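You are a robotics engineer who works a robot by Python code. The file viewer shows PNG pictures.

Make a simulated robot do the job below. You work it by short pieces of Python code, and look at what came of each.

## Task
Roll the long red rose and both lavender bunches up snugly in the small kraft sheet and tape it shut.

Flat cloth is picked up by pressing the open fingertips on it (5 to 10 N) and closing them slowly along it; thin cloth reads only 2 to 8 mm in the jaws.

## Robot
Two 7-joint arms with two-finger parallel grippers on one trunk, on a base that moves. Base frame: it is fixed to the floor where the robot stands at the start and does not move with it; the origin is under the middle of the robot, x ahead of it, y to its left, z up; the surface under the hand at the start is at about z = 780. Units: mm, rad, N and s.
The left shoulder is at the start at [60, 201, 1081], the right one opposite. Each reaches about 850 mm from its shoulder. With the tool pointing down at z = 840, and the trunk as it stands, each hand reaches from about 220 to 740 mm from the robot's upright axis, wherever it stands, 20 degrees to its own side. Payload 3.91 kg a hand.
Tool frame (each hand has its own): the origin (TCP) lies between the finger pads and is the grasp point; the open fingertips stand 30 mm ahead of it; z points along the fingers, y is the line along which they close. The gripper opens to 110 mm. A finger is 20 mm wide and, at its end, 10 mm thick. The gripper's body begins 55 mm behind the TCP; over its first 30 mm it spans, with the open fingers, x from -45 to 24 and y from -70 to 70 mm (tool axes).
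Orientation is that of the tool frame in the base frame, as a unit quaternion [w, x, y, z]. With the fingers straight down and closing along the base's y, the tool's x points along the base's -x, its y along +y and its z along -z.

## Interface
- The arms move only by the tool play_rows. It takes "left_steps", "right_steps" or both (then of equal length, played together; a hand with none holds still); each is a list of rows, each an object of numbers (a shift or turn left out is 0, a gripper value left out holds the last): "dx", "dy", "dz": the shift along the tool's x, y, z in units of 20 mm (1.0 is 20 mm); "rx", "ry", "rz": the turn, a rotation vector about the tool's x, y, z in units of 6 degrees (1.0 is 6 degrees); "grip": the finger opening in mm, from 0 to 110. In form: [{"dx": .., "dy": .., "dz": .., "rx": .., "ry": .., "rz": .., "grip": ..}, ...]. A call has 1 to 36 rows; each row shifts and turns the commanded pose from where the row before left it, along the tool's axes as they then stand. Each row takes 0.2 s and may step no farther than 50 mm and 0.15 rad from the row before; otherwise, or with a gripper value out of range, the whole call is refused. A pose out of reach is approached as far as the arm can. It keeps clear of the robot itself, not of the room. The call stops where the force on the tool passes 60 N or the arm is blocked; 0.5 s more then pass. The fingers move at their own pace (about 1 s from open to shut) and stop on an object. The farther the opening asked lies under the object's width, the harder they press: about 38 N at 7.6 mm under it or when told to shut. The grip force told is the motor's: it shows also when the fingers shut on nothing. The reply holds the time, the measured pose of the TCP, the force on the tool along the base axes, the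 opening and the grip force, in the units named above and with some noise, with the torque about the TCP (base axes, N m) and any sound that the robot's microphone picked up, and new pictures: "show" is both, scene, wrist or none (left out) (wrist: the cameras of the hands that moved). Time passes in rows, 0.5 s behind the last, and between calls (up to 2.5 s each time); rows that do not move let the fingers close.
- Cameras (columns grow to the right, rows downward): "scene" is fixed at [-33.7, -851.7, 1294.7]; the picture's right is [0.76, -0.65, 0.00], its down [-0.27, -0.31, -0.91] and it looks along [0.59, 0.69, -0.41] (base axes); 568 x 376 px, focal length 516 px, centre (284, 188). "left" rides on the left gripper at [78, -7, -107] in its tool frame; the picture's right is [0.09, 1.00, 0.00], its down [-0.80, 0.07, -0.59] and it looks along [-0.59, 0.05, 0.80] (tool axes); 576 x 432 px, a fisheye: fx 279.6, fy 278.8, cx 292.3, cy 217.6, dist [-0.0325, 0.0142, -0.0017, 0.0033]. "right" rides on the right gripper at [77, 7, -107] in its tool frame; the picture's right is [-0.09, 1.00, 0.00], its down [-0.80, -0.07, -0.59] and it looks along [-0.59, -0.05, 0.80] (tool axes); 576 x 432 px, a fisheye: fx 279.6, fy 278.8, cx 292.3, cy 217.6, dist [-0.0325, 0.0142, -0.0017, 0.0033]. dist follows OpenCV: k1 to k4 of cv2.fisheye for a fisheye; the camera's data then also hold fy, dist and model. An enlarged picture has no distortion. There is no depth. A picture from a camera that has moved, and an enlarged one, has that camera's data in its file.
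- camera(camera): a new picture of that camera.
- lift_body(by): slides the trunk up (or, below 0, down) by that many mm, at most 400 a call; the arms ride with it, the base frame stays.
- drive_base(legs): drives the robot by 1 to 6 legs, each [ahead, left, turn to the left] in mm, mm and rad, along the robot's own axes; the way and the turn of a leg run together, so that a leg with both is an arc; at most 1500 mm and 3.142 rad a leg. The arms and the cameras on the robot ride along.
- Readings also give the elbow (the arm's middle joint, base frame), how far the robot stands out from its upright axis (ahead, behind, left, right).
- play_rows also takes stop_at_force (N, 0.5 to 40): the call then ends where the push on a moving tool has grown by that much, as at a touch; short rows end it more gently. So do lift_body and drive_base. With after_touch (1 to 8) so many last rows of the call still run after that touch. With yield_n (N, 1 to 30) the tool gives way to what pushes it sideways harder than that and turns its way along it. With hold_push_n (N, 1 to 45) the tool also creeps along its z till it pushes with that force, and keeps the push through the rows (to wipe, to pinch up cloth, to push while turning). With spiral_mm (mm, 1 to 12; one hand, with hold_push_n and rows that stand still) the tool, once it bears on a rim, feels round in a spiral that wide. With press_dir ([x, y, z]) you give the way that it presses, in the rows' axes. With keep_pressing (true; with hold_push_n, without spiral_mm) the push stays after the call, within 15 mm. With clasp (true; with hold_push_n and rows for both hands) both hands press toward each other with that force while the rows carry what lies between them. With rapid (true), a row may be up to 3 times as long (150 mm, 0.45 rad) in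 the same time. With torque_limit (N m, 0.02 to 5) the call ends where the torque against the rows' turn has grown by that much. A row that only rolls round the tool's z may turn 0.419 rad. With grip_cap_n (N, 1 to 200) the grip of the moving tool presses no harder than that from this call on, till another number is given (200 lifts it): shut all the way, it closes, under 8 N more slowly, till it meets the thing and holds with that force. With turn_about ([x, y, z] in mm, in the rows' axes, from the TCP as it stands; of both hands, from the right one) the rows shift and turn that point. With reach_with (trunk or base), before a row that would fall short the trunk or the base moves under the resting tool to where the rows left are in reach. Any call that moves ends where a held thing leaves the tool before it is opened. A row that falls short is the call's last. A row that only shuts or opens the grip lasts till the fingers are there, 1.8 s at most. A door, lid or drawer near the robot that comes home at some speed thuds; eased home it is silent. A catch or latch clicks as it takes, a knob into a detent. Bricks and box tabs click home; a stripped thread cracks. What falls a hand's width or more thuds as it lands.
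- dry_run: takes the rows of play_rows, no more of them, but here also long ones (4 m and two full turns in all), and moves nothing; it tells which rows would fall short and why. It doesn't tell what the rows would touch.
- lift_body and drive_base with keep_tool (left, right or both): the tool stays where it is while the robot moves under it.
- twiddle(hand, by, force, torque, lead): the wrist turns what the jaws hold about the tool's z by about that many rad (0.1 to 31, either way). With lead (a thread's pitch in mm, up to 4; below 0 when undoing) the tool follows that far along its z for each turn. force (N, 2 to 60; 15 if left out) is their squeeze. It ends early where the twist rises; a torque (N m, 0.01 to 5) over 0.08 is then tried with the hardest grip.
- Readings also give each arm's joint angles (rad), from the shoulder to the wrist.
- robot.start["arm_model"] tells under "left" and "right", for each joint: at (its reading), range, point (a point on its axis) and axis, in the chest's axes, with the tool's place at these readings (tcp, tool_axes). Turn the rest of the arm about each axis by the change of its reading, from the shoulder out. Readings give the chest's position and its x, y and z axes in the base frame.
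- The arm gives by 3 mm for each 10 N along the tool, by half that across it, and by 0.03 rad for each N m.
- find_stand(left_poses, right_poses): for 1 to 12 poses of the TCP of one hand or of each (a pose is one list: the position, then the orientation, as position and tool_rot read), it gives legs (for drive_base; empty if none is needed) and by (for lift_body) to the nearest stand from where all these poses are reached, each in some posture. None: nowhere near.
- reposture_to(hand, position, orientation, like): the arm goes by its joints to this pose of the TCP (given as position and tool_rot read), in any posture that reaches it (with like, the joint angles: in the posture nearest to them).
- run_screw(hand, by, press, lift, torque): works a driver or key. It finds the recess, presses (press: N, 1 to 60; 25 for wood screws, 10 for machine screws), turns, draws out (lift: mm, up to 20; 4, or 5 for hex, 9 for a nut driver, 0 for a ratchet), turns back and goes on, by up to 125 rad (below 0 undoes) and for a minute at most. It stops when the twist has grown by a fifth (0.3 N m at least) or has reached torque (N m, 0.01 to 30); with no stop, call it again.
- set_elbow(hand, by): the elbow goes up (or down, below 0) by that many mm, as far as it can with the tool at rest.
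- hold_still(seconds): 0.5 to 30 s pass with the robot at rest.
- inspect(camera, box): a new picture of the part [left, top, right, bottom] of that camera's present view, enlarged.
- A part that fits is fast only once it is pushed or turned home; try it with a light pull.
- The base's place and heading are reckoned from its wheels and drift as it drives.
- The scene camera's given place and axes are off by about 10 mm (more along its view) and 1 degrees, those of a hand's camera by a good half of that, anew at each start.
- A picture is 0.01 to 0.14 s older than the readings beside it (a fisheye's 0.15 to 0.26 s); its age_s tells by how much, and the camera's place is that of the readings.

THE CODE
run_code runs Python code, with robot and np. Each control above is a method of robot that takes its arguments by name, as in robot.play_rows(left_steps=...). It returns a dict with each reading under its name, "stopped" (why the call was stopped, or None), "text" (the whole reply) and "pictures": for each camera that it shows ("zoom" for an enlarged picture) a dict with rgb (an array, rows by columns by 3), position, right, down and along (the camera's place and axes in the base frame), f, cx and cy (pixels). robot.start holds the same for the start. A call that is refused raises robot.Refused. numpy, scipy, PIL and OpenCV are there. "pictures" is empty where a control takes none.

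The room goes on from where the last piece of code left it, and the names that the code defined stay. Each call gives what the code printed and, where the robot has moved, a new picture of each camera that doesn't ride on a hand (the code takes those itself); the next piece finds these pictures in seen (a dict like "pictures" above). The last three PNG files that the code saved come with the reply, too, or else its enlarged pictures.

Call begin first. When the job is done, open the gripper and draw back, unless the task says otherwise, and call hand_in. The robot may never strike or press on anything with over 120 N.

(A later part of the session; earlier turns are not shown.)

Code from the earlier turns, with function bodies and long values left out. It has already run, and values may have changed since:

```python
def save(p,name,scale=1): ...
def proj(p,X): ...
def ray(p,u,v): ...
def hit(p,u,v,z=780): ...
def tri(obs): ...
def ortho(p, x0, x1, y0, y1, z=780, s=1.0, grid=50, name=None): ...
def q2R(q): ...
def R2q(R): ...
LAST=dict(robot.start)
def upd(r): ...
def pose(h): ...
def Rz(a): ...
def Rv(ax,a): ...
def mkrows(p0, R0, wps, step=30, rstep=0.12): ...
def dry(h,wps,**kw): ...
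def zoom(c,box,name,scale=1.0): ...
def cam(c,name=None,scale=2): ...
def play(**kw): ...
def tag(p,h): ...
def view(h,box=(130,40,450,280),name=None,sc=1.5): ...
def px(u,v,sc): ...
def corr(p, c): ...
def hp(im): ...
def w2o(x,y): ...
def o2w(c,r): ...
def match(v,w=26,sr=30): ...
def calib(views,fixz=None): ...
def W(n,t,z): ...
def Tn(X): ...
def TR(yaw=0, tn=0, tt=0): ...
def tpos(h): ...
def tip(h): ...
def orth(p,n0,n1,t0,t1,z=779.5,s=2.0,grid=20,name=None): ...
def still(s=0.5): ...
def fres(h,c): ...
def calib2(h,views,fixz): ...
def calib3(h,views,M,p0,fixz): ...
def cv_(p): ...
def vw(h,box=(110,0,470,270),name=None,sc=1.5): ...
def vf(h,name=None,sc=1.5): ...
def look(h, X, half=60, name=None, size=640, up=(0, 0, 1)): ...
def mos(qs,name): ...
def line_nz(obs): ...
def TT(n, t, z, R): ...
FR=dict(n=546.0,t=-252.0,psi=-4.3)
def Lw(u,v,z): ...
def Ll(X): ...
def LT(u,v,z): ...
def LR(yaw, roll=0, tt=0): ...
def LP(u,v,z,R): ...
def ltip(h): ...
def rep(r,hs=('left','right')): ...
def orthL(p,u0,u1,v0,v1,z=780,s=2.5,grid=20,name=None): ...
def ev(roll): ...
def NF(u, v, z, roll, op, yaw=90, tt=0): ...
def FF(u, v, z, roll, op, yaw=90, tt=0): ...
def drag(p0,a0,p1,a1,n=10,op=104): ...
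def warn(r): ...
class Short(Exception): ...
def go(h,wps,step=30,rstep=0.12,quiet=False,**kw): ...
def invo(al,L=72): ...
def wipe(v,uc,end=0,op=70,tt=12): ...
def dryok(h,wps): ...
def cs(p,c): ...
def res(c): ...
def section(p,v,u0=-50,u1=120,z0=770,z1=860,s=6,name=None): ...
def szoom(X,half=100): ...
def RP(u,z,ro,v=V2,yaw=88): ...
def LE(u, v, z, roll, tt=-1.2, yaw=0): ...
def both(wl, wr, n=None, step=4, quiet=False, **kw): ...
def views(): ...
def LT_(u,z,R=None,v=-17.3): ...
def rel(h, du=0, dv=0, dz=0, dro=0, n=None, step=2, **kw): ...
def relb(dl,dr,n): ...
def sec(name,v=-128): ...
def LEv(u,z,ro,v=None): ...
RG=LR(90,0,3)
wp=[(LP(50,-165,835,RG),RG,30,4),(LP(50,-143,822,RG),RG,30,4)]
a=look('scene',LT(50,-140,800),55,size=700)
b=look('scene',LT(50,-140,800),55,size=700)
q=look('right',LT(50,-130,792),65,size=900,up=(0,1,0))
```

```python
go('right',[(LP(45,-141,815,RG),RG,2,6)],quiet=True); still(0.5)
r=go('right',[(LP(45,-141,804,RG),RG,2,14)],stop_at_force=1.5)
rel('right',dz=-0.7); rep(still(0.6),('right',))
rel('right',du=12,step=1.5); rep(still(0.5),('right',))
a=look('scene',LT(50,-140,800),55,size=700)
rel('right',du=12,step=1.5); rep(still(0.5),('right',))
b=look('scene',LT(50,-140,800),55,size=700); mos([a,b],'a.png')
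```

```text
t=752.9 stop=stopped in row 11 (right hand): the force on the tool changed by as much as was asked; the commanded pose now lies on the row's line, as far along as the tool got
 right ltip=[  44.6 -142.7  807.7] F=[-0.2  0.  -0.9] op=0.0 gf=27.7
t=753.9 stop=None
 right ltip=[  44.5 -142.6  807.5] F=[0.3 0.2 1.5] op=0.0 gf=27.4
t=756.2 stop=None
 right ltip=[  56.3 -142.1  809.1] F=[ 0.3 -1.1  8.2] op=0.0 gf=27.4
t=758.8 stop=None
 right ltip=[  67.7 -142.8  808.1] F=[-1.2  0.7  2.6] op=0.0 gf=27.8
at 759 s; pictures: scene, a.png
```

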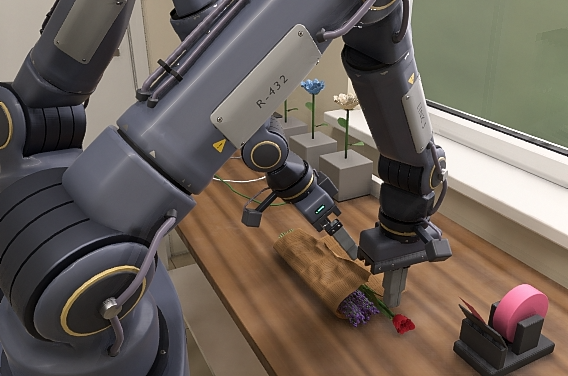

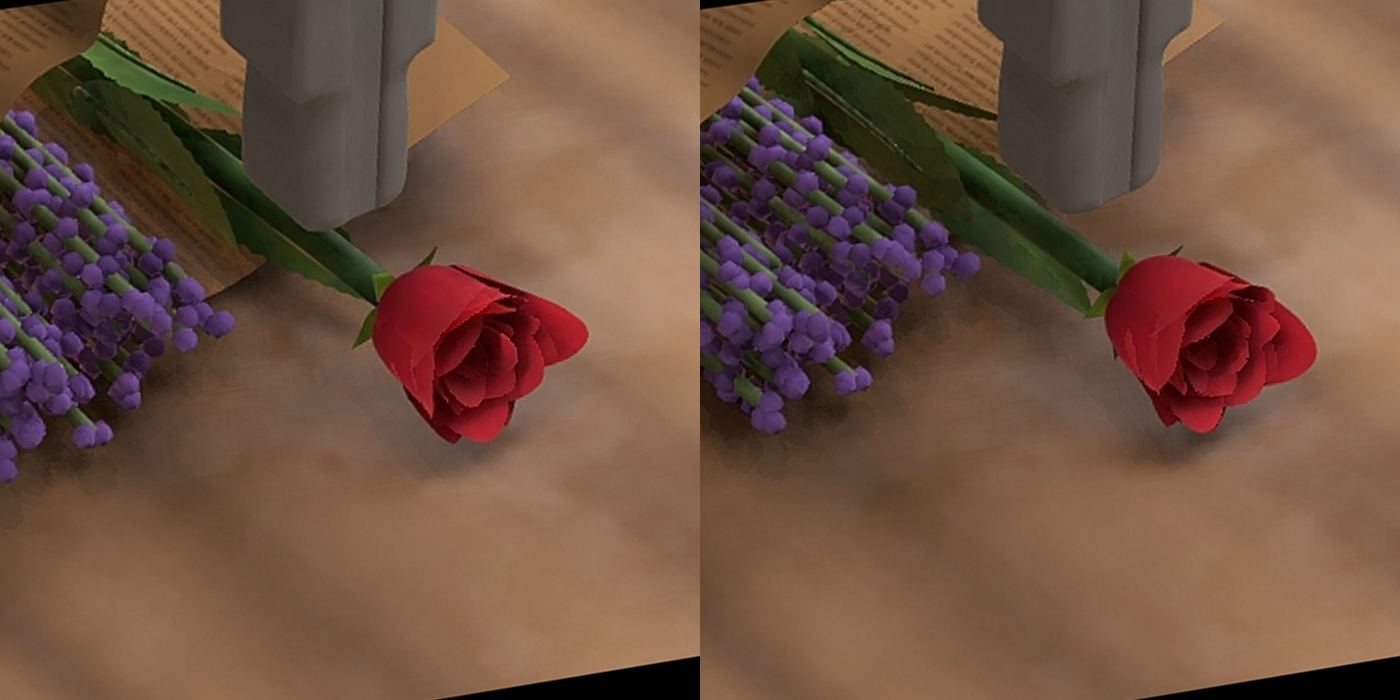

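```python
rel('right',dz=10,step=3)
go('right',[(LP(60,-160,865,RG),RG,70,6)])
q=look('right',LT(40,-110,792),100,size=1000,up=(0,1,0))
orthL(q,-40,130,-200,-30,z=793,s=5,grid=10,name='b.png')
a=look('left',LT(25,-17,815),160,size=900,name='a.png')
c=look('scene',LT(30,-35,815),170,name='c.png',size=900)
```

```text
t=761.4 stop=None
 right ltip=[  59.8 -160.5  865.1] F=[ 0.5 -0.9 -0.3] op=69.9 gf=0.1
at 761 s; pictures: scene, b.png, a.png, c.png
```

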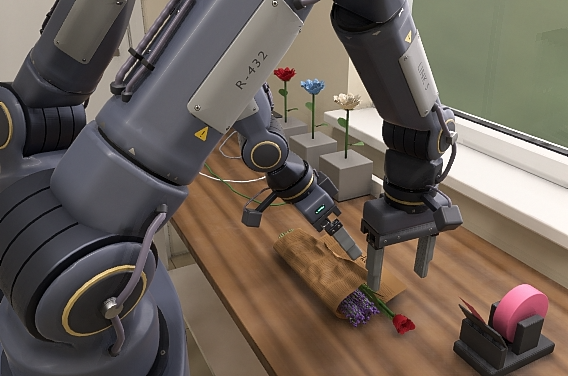

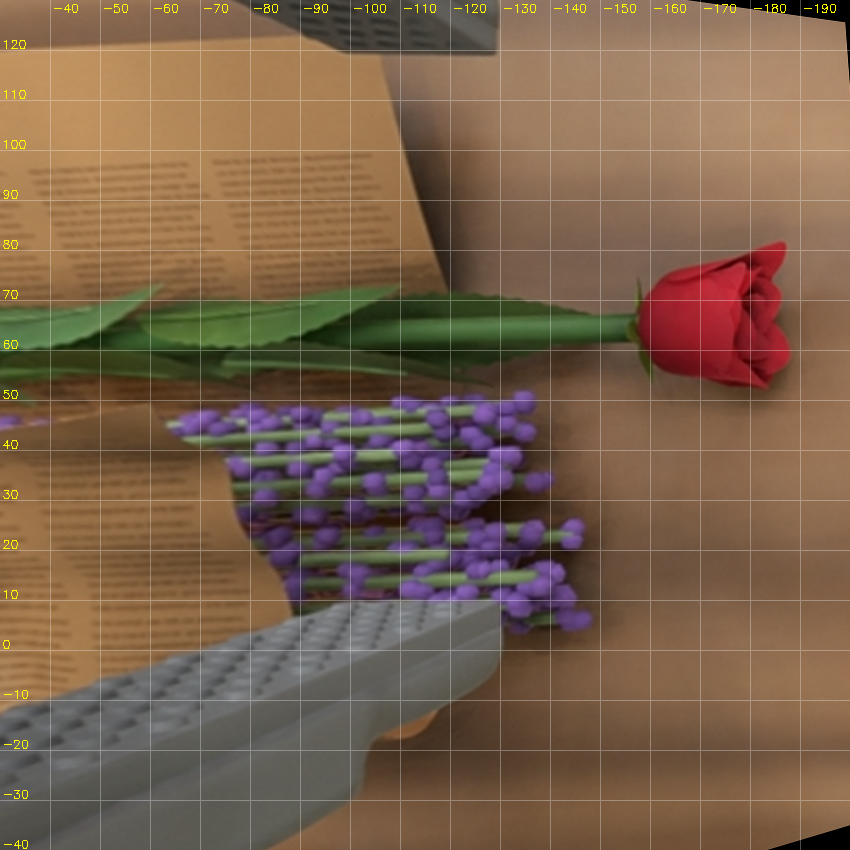

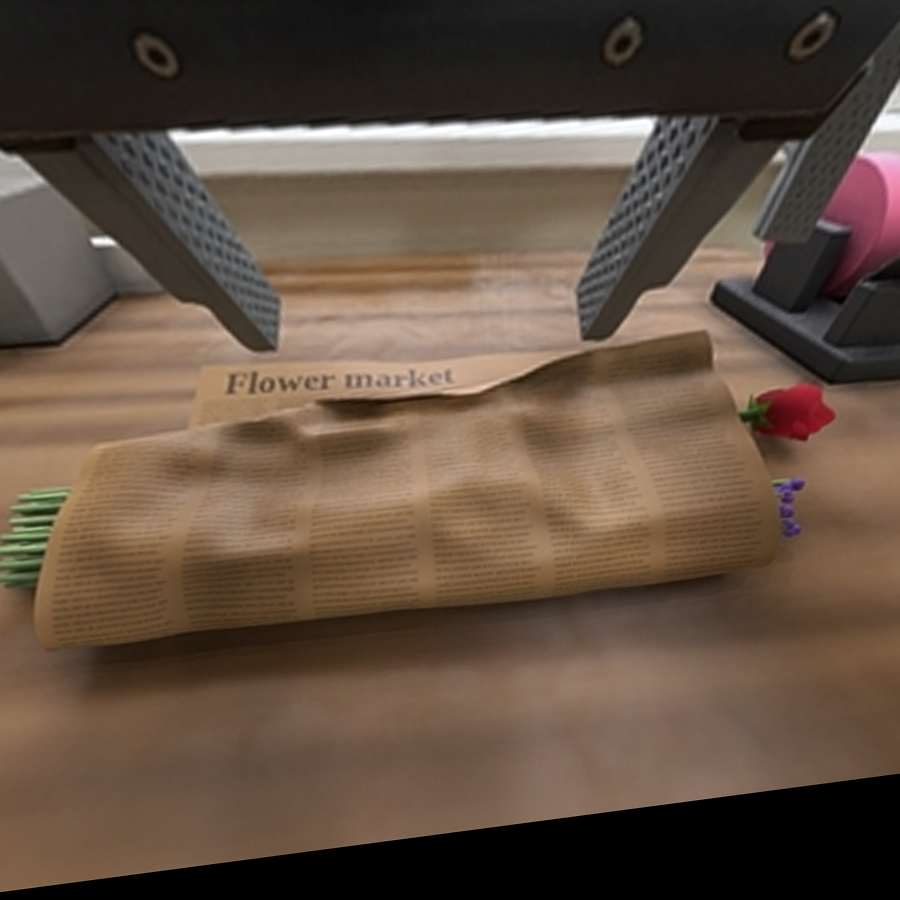

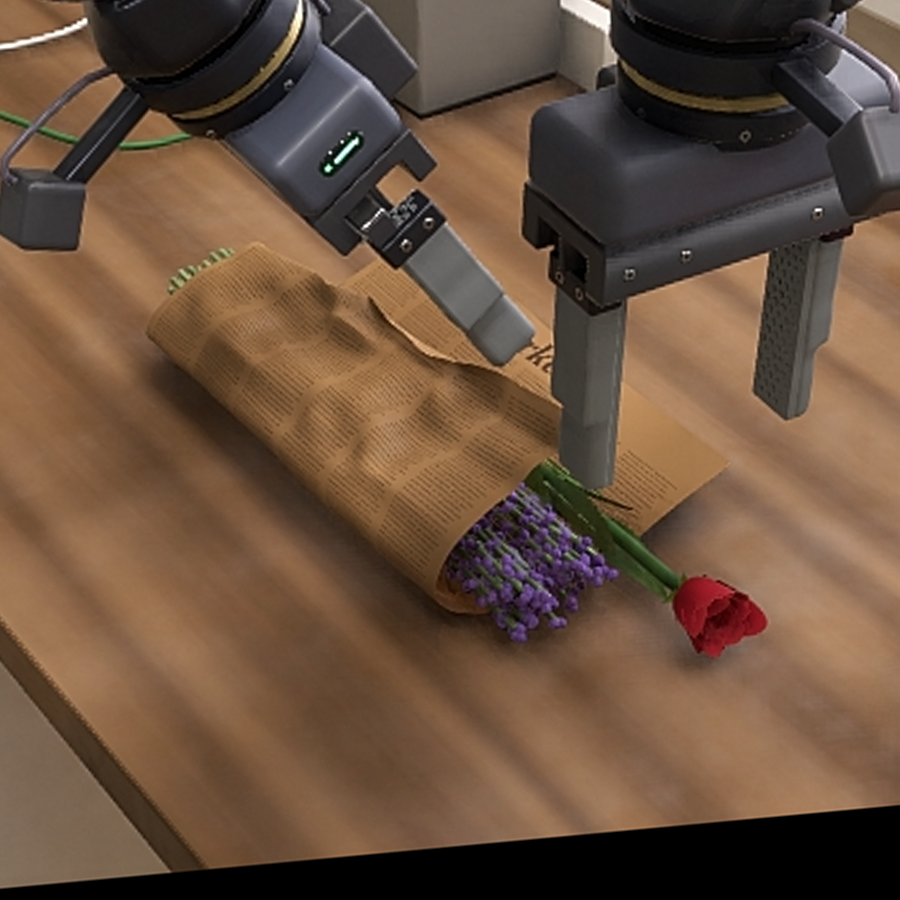

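```python
RG=LR(91.5,0,2)
go('right',[(LP(64.5,-148,815,RG),RG,29,8)],quiet=True); rep(still(0.5),('right',))
t_=ltip('right'); rel('right',du=64.7-t_[0],dv=-147.5-t_[1]); 
r=rel('right',dz=-29,step=1.8,stop_at_force=2.0); rep(still(0.5),('right',)); print(r['stopped'])
a=look('right',LT(60,-145,792),45,size=700,up=(0,1,0)); b=look('scene',LT(60,-145,800),50,size=700); mos([a,b],'a.png')
```

```text
t=764.0 stop=None
 right ltip=[  63.8 -147.4  814.9] F=[-0.   0.6 -0. ] op=29.0 gf=0.1
t=767.2 stop=None
 right ltip=[  65.4 -148.1  803.8] F=[ 0.4 -0.1 -0.2] op=29.0 gf=0.2
stopped in row 9 (right hand): the force on the tool changed by as much as was asked; the commanded pose now lies on the row's line, as far along as the tool got
at 767 s; pictures: scene, a.png
```

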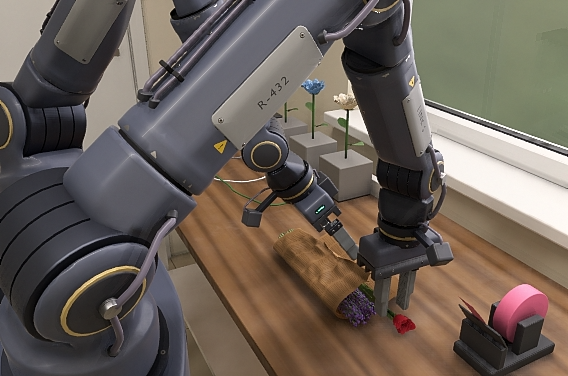

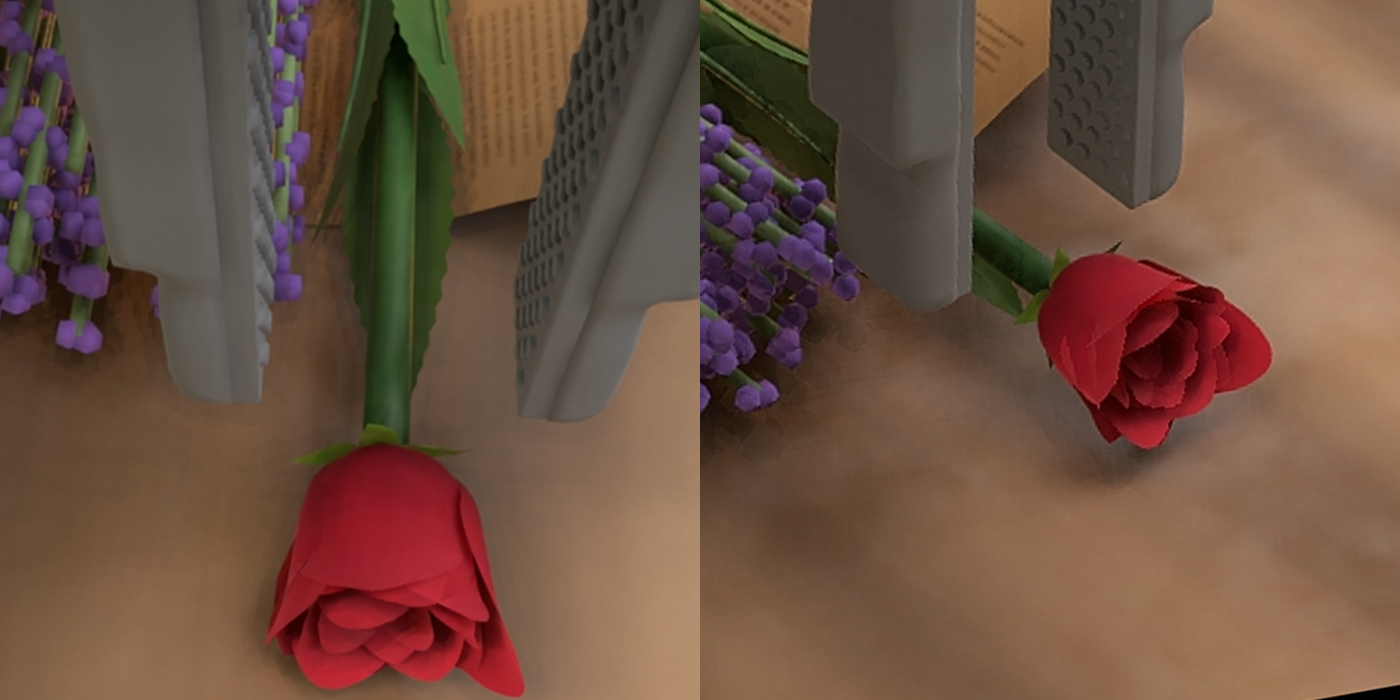

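```python
rel('right',dz=10,step=4)
go('right',[(LP(64.5,-161,816,RG),RG,40,5)],quiet=True); still(0.5)
t_=ltip('right'); rel('right',du=64.7-t_[0],dv=-161-t_[1]); 
t_=ltip('right'); r=rel('right',dz=787-t_[2],step=2,stop_at_force=2.0); rep(still(0.5),('right',)); print(r['stopped'])
if not r['stopped']:
    r=rel('right',du=18,step=1.5,stop_at_force=2.5); rep(still(0.5),('right',)); print(r['stopped'])
q=look('right',LT(60,-130,792),80,size=900,up=(0,1,0))
orthL(q,-10,120,-200,-60,z=794,s=6,grid=10,name='b.png')
c=look('scene',LT(30,-55,815),150,name='c.png',size=900)
```

```text
t=774.1 stop=None
 right ltip=[  62.9 -161.9  787.4] F=[ 0.1 -0.2  0.1] op=39.7 gf=0.0
None
t=776.8 stop=None
 right ltip=[  73.7 -161.   789.2] F=[ 0.2 -0.  -0.2] op=39.7 gf=0.0
stopped in row 9 (right hand): the force on the tool changed by as much as was asked; the commanded pose now lies on the row's line, as far along as the tool got
at 777 s; pictures: scene, b.png, c.png
```

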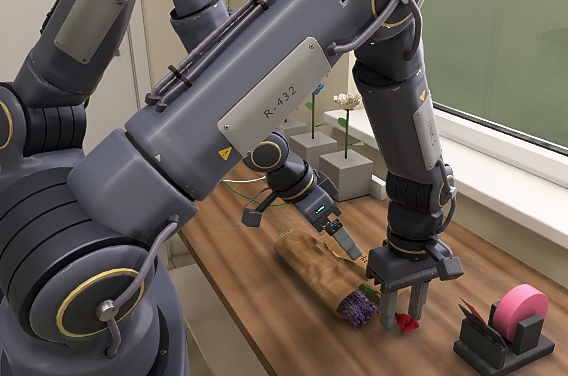

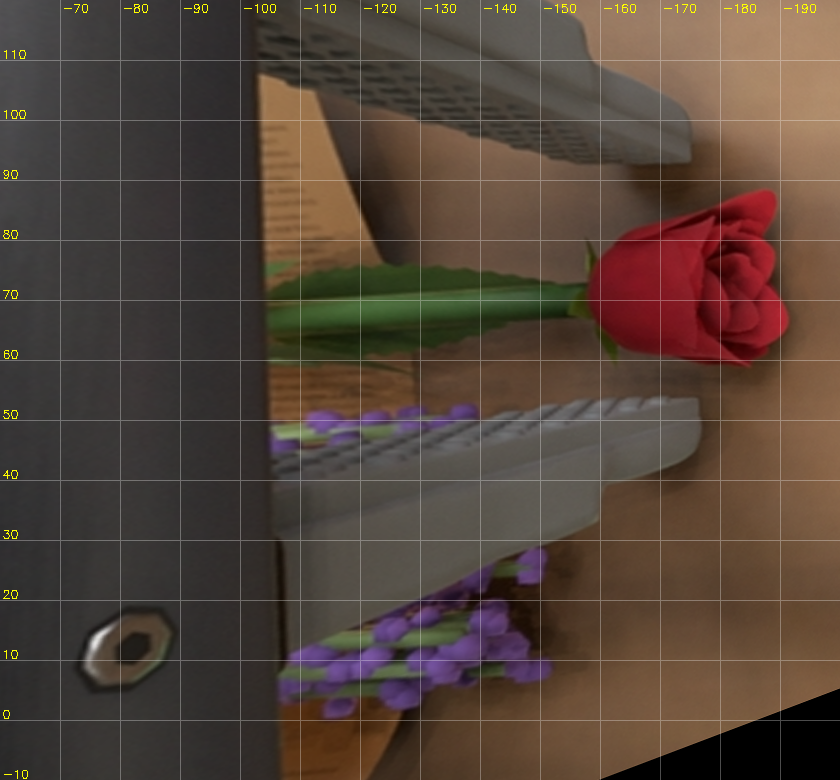

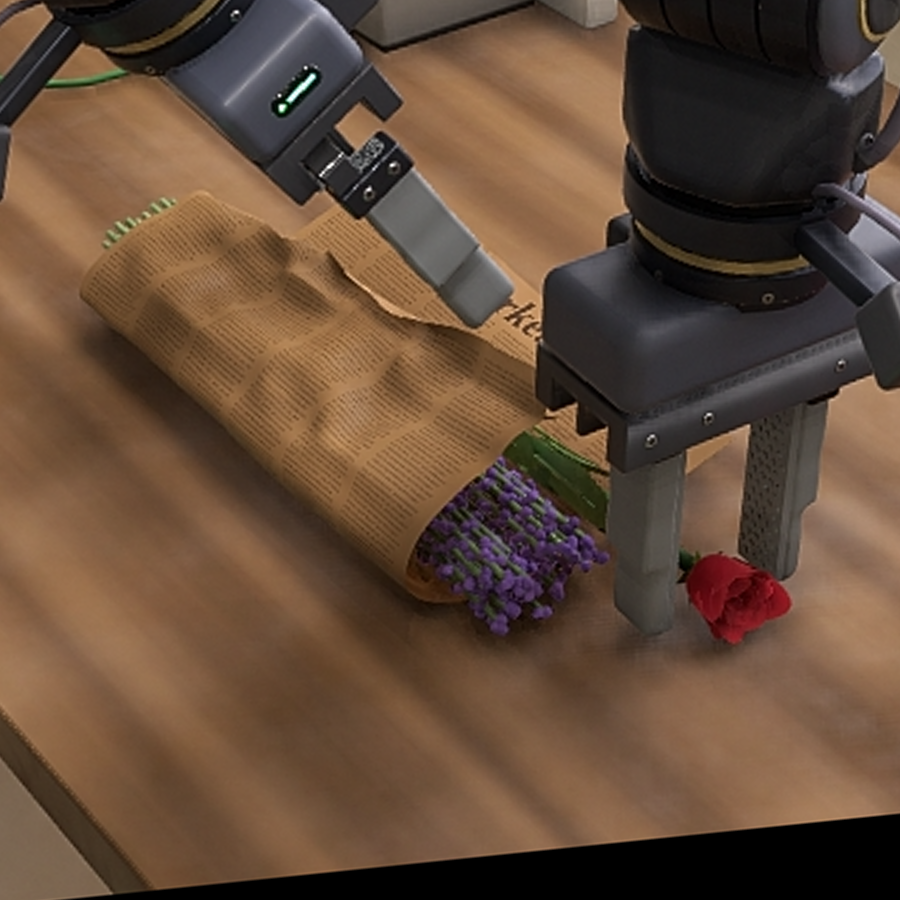

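```python
r=rel('right',du=9,dz=5,step=1.2,stop_at_force=4); rep(still(0.5),('right',)); print(r['stopped'])
q=look('right',LT(60,-130,792),80,size=900,up=(0,1,0))
orthL(q,-10,120,-200,-60,z=794,s=6,grid=10,name='b.png')
```

```text
t=779.6 stop=None
 right ltip=[  82.1 -162.3  793.9] F=[ 0.  -0.2 -0.2] op=39.7 gf=0.0
None
at 780 s; pictures: scene, b.png
```

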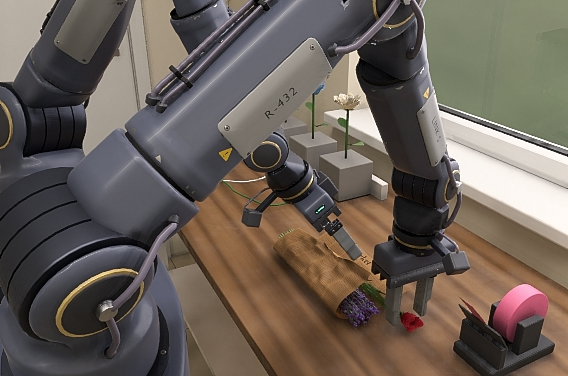

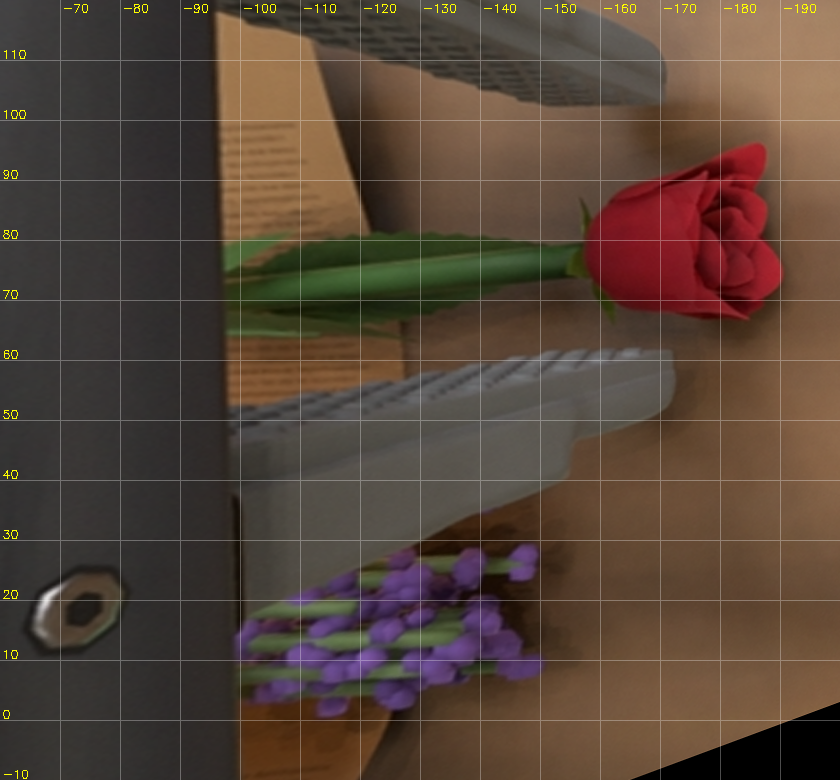

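```python
RG=LR(95,0,2)
r=go('right',[(LP(82.5,-150,790,RG),RG,40,7),(LP(83,-142,786,RG),RG,40,5)],stop_at_force=3); print(r['stopped'])
t_=ltip('right')
r=go('right',[(LP(79,-142,786,RG),RG,32,4),(LP(75.3,-142,786,RG),RG,25,4)],quiet=True); rep(still(0.6),('right',))
p,R=pose('right')
r=go('right',[(p+R[:,2]*0.02,R,0,6)],grip_cap_n=22); rep(still(0.6),('right',))
a=look('right',LT(72,-145,792),45,size=700,up=(0,1,0)); b=look('scene',LT(72,-145,800),55,size=700); mos([a,b],'a.png')
```

```text
t=782.5 stop=None
 right ltip=[  82.7 -140.   784.4] F=[-0.5 -0.2  0.1] op=39.7 gf=0.0
None
t=785.6 stop=None
 right ltip=[  75.7 -141.7  786.8] F=[ 0.2  0.1 -0.1] op=25.3 gf=1.4
t=787.2 stop=None
 right ltip=[  75.6 -141.8  786.7] F=[-0.   0.1  0.1] op=21.9 gf=21.9
t=787.8 stop=None
 right ltip=[  75.7 -141.8  786.7] F=[-0.3 -0.4  0. ] op=21.9 gf=22.4
at 788 s; pictures: scene, a.png
```

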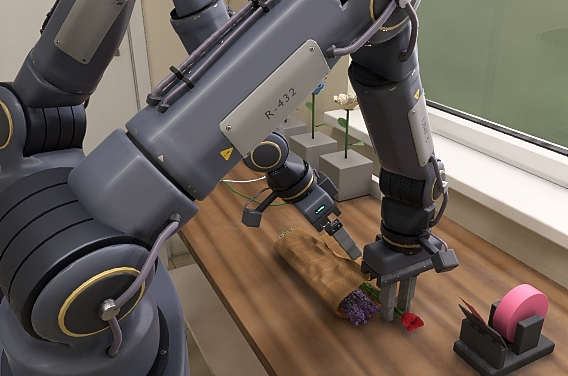

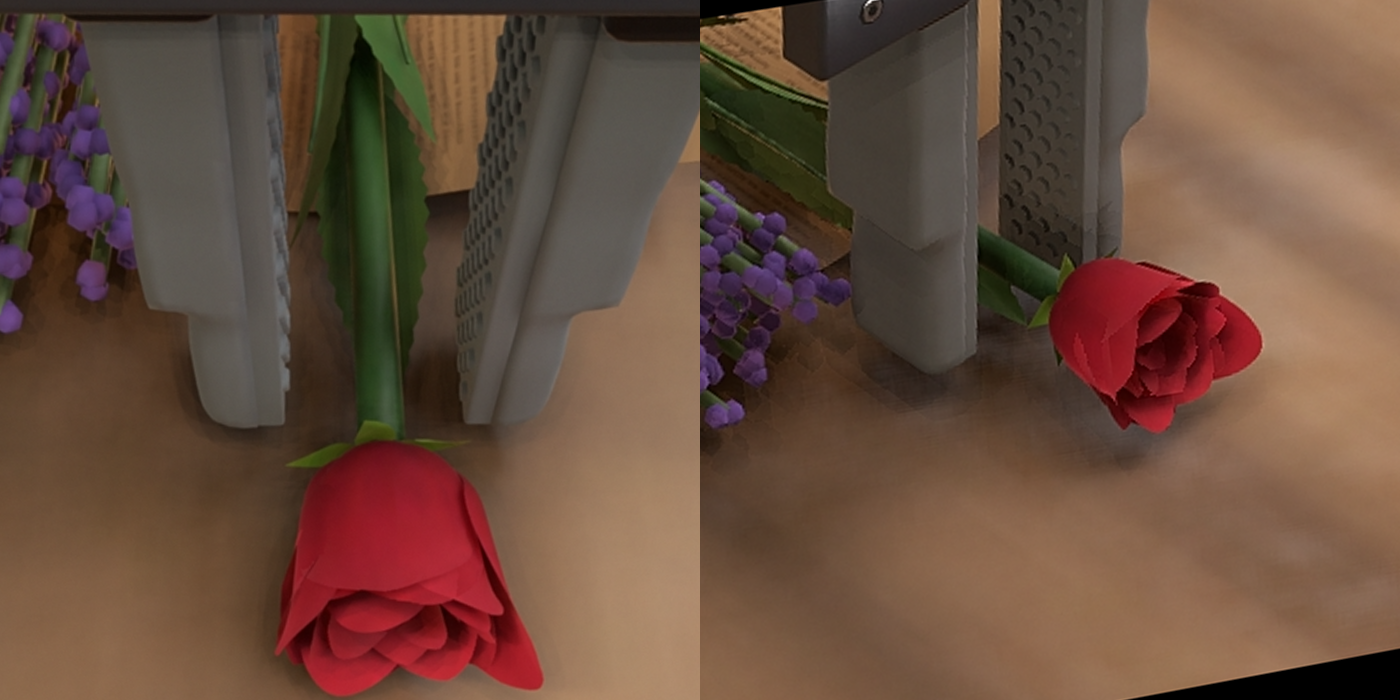

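```python
p,R=pose('right')
go('right',[(p+R[:,2]*0.02,R,26,4)],quiet=True)
rel('right',dz=4.8,step=2); still(0.5)
p,R=pose('right')
r=go('right',[(p+R[:,2]*0.02,R,0,5)],quiet=True,grip_cap_n=25); still(0.5)
o=Tn(Lw(20.5,10,0)); FR['n'],FR['t']=float(o[0]),float(o[1]); FR['psi']=-1.3; print(FR)
rep(still(0.5))
def sec(name,v=-127,u0=-70,u1=100): return section(szoom((15,v,810),110),v,u0=u0,u1=u1,z0=770,z1=865,name=name)
sec('a.png',92)
a=look('left',LT(0,60,810),90,size=900); section(a,92,u0=-70,u1=100,z0=770,z1=865,name='b.png')
c=look('scene',LT(10,-15,815),160,name='c.png',size=900)
```

```text
{'n': 566.2662103054074, 't': -202.38062209015882, 'psi': -1.3}
t=793.1 stop=None
 left ltip=[ 28.9 -21.9 852.8] F=[-0.1 -0.3  0.1] op=100.1 gf=0.0
 right ltip=[  47.2 -154.8  791.8] F=[ 0.4 -0.3  0. ] op=22.1 gf=21.6
at 793 s; pictures: scene, a.png, b.png, c.png
```

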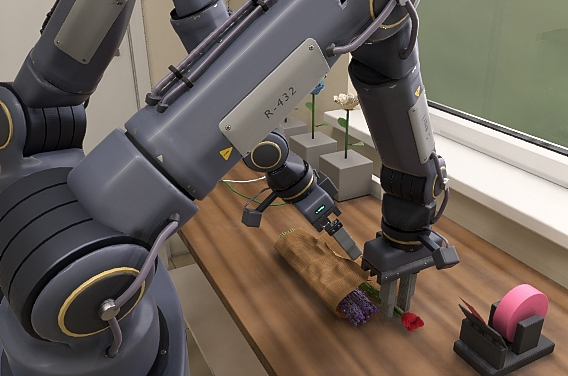

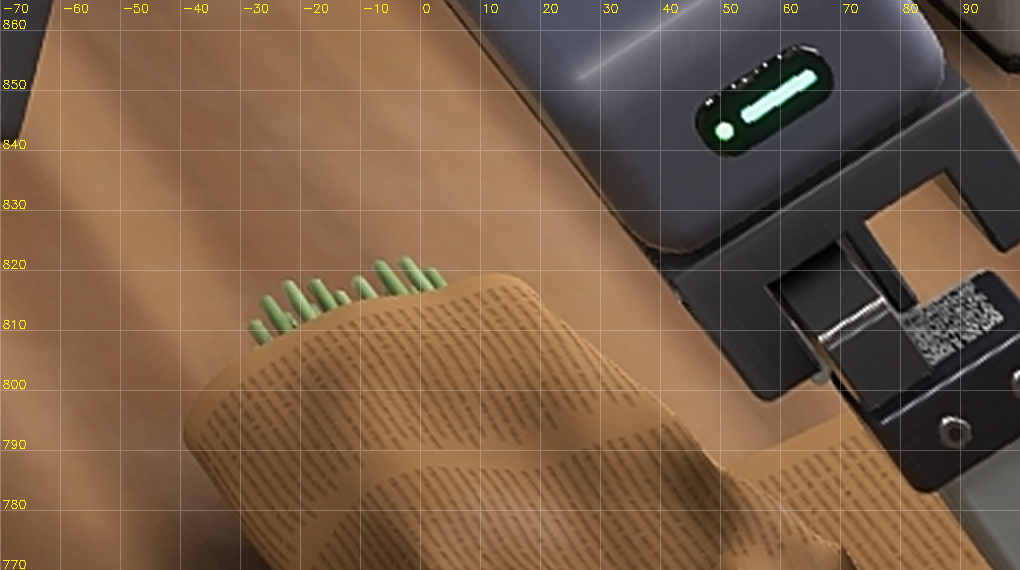

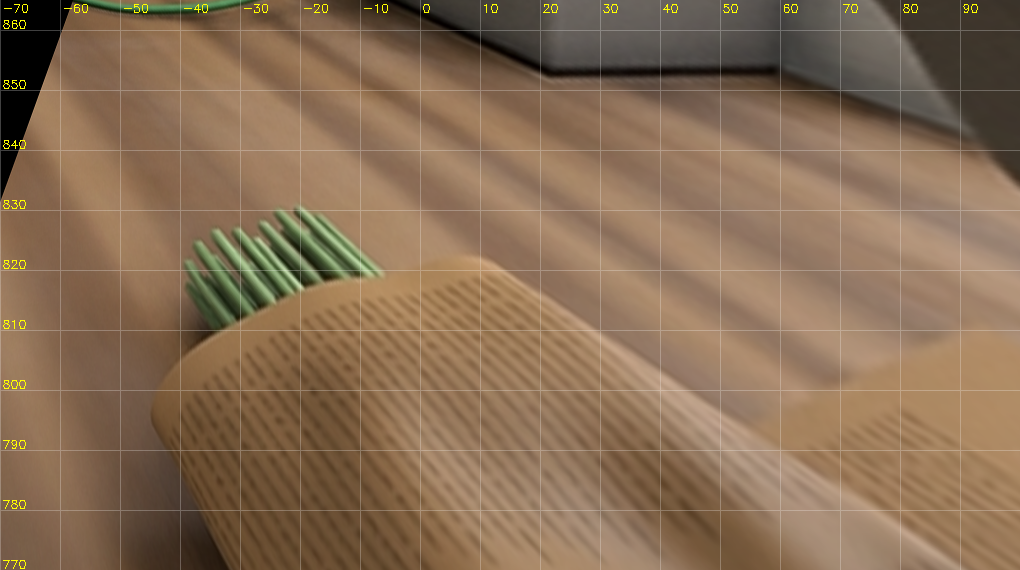

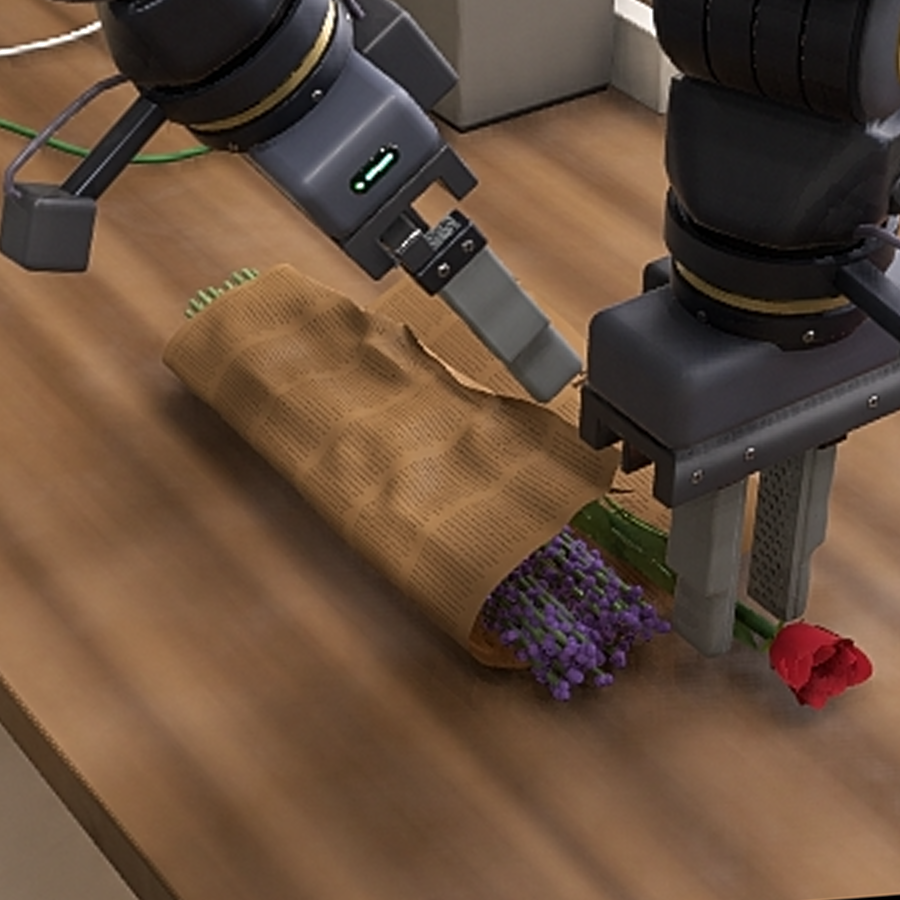

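```python
Ra=LR(0,-25); Rb=LR(-40,-5,-15); Rc=LR(-75,0,-30)
wp=[(LP(25,0,885,Ra),Ra,100,4),(LP(25,70,885,Rb),Rb,60,8),(LP(15,125,865,Rc),Rc,60,8)]
print(dryok('left',wp))
print(LAST['left_joint angles'])
```

```text
True
[-0.979, 1.002, -0.627, 2.077, 0.229, -0.194, 0.271]
at 793 s; pictures: scene
```

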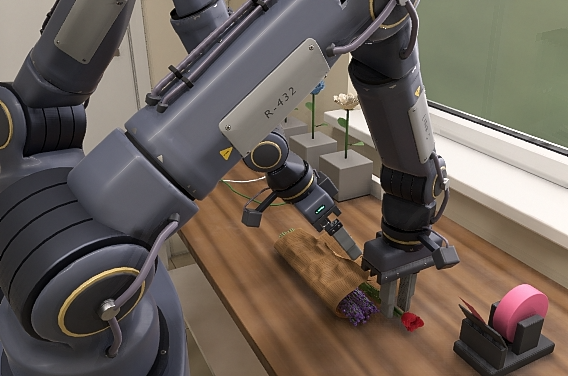

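```python
go('left',wp); print(LAST['left_joint angles'])
a=look('left',LT(10,80,805),80,size=900,name='a.png'); section(a,92,u0=-70,u1=100,z0=770,z1=865,name='b.png')
```

```text
t=798.1 stop=None
 left ltip=[ 15.3 124.6 864.2] F=[-0.8  0.8 -0.4] op=60.1 gf=0.0
[0.387, 0.714, 0.253, 1.738, 0.007, 0.745, -1.52]
at 798 s; pictures: scene, a.png, b.png
```

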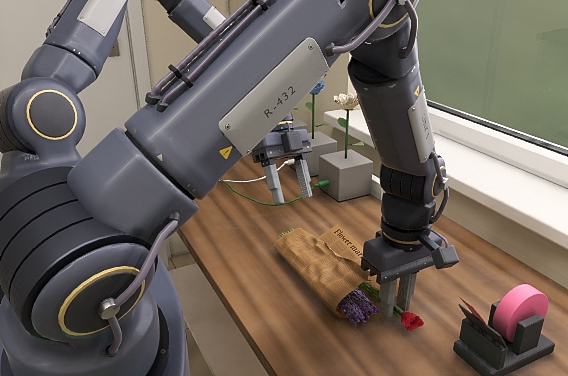

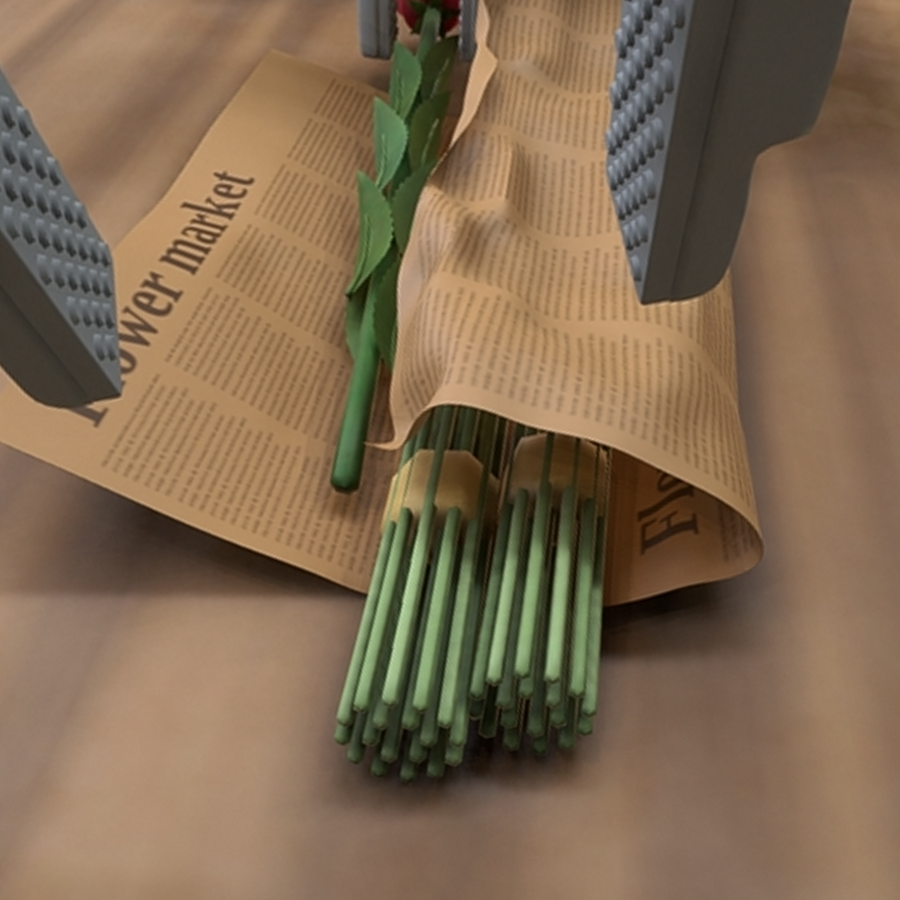

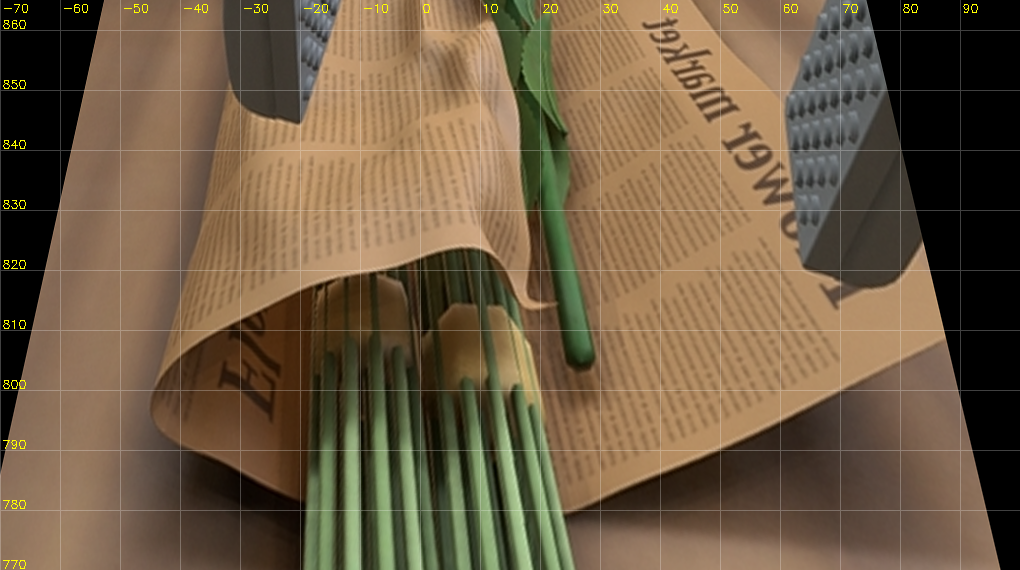

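```python
def FL(u,z,ro=33,v=85,op=100): return FF(u,v,z,ro,op,yaw=-90,tt=-15)
wp=[(*FL(45,850,15,100),100,8),(*FL(42,825),100,6),(*FL(32,806),100,6)]
print(dryok('left',wp)); go('left',wp); print(LAST['left_joint angles'])
def secl(name,v=92): 
    a=look('left',LT(10,v-10,810),85,size=900); section(a,v,u0=-70,u1=100,z0=770,z1=865,name=name); return a
a=secl('b.png'); save(a,'a.png')
```

```text
True
t=802.6 stop=None
 left ltip=[-11.1  84.6 833.6] F=[-0.9  0.3 -0.7] op=100.3 gf=0.1
[0.084, 1.042, 0.122, 1.339, -0.162, 1.328, -1.33]
at 803 s; pictures: scene, b.png, a.png
```

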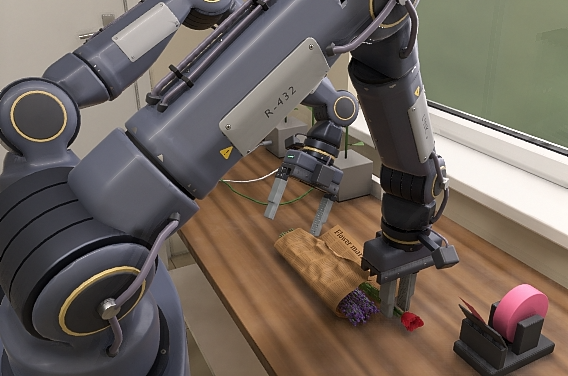

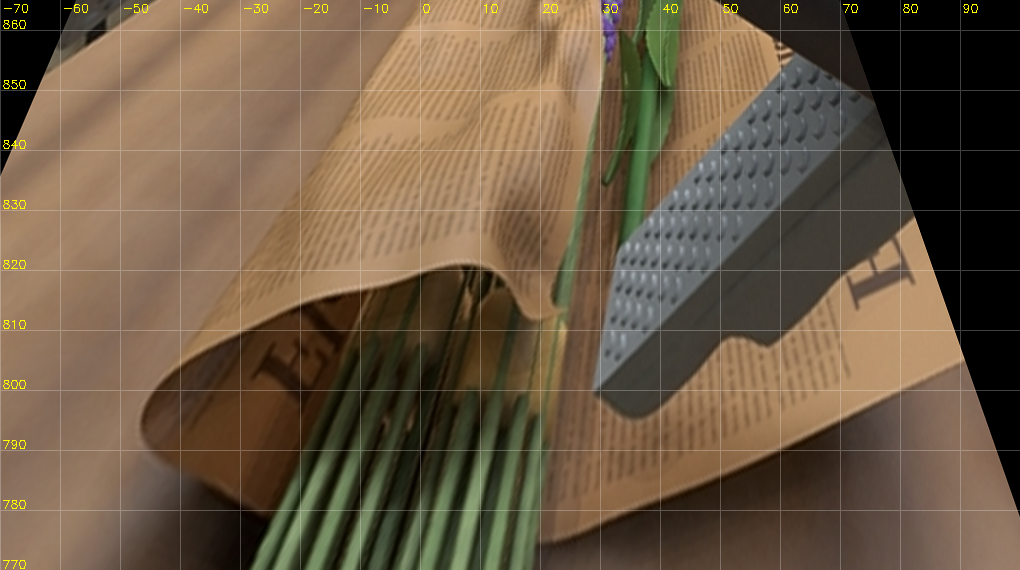

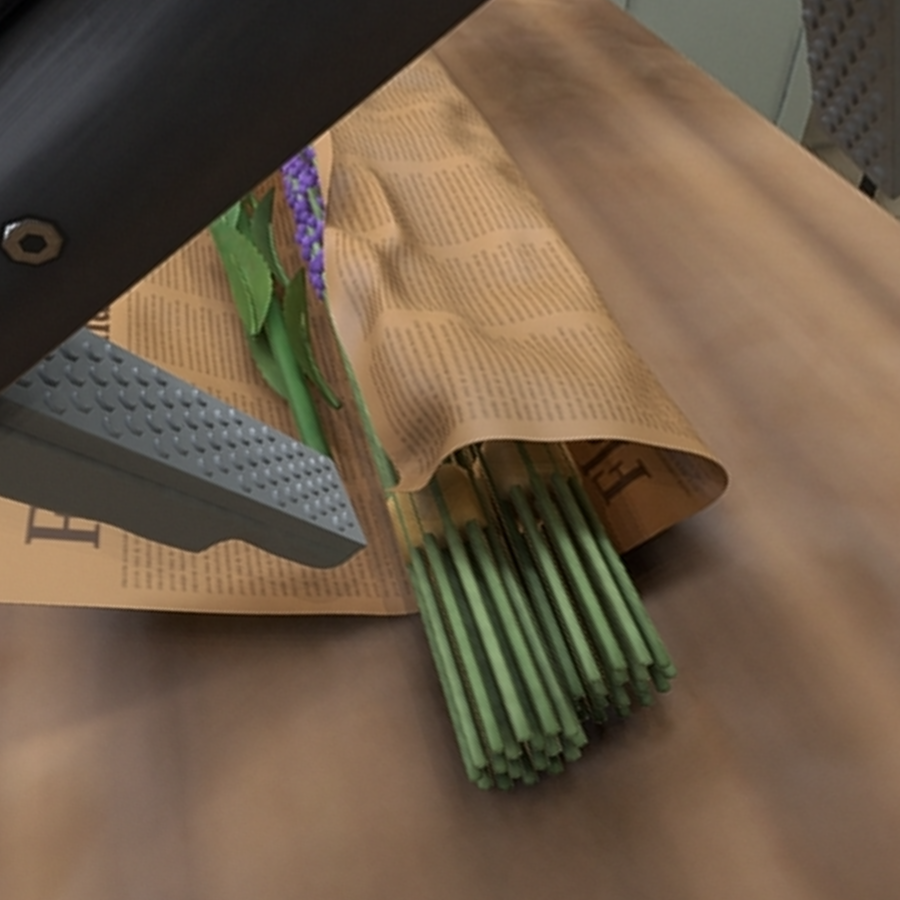

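```python
go('left',[(*FL(17,806.5),100,7),(*FL(12,820),100,7),(*FL(4,834),100,7)])
a=secl('b.png',95); save(a,'a.png')
c=look('scene',LT(10,-15,815),160,name='c.png',size=900)
```

```text
t=807.2 stop=None
 left ltip=[-36.5  85.9 861.3] F=[-0.3 -0.4  0.5] op=100.3 gf=0.1
at 807 s; pictures: scene, b.png, a.png, c.png
```

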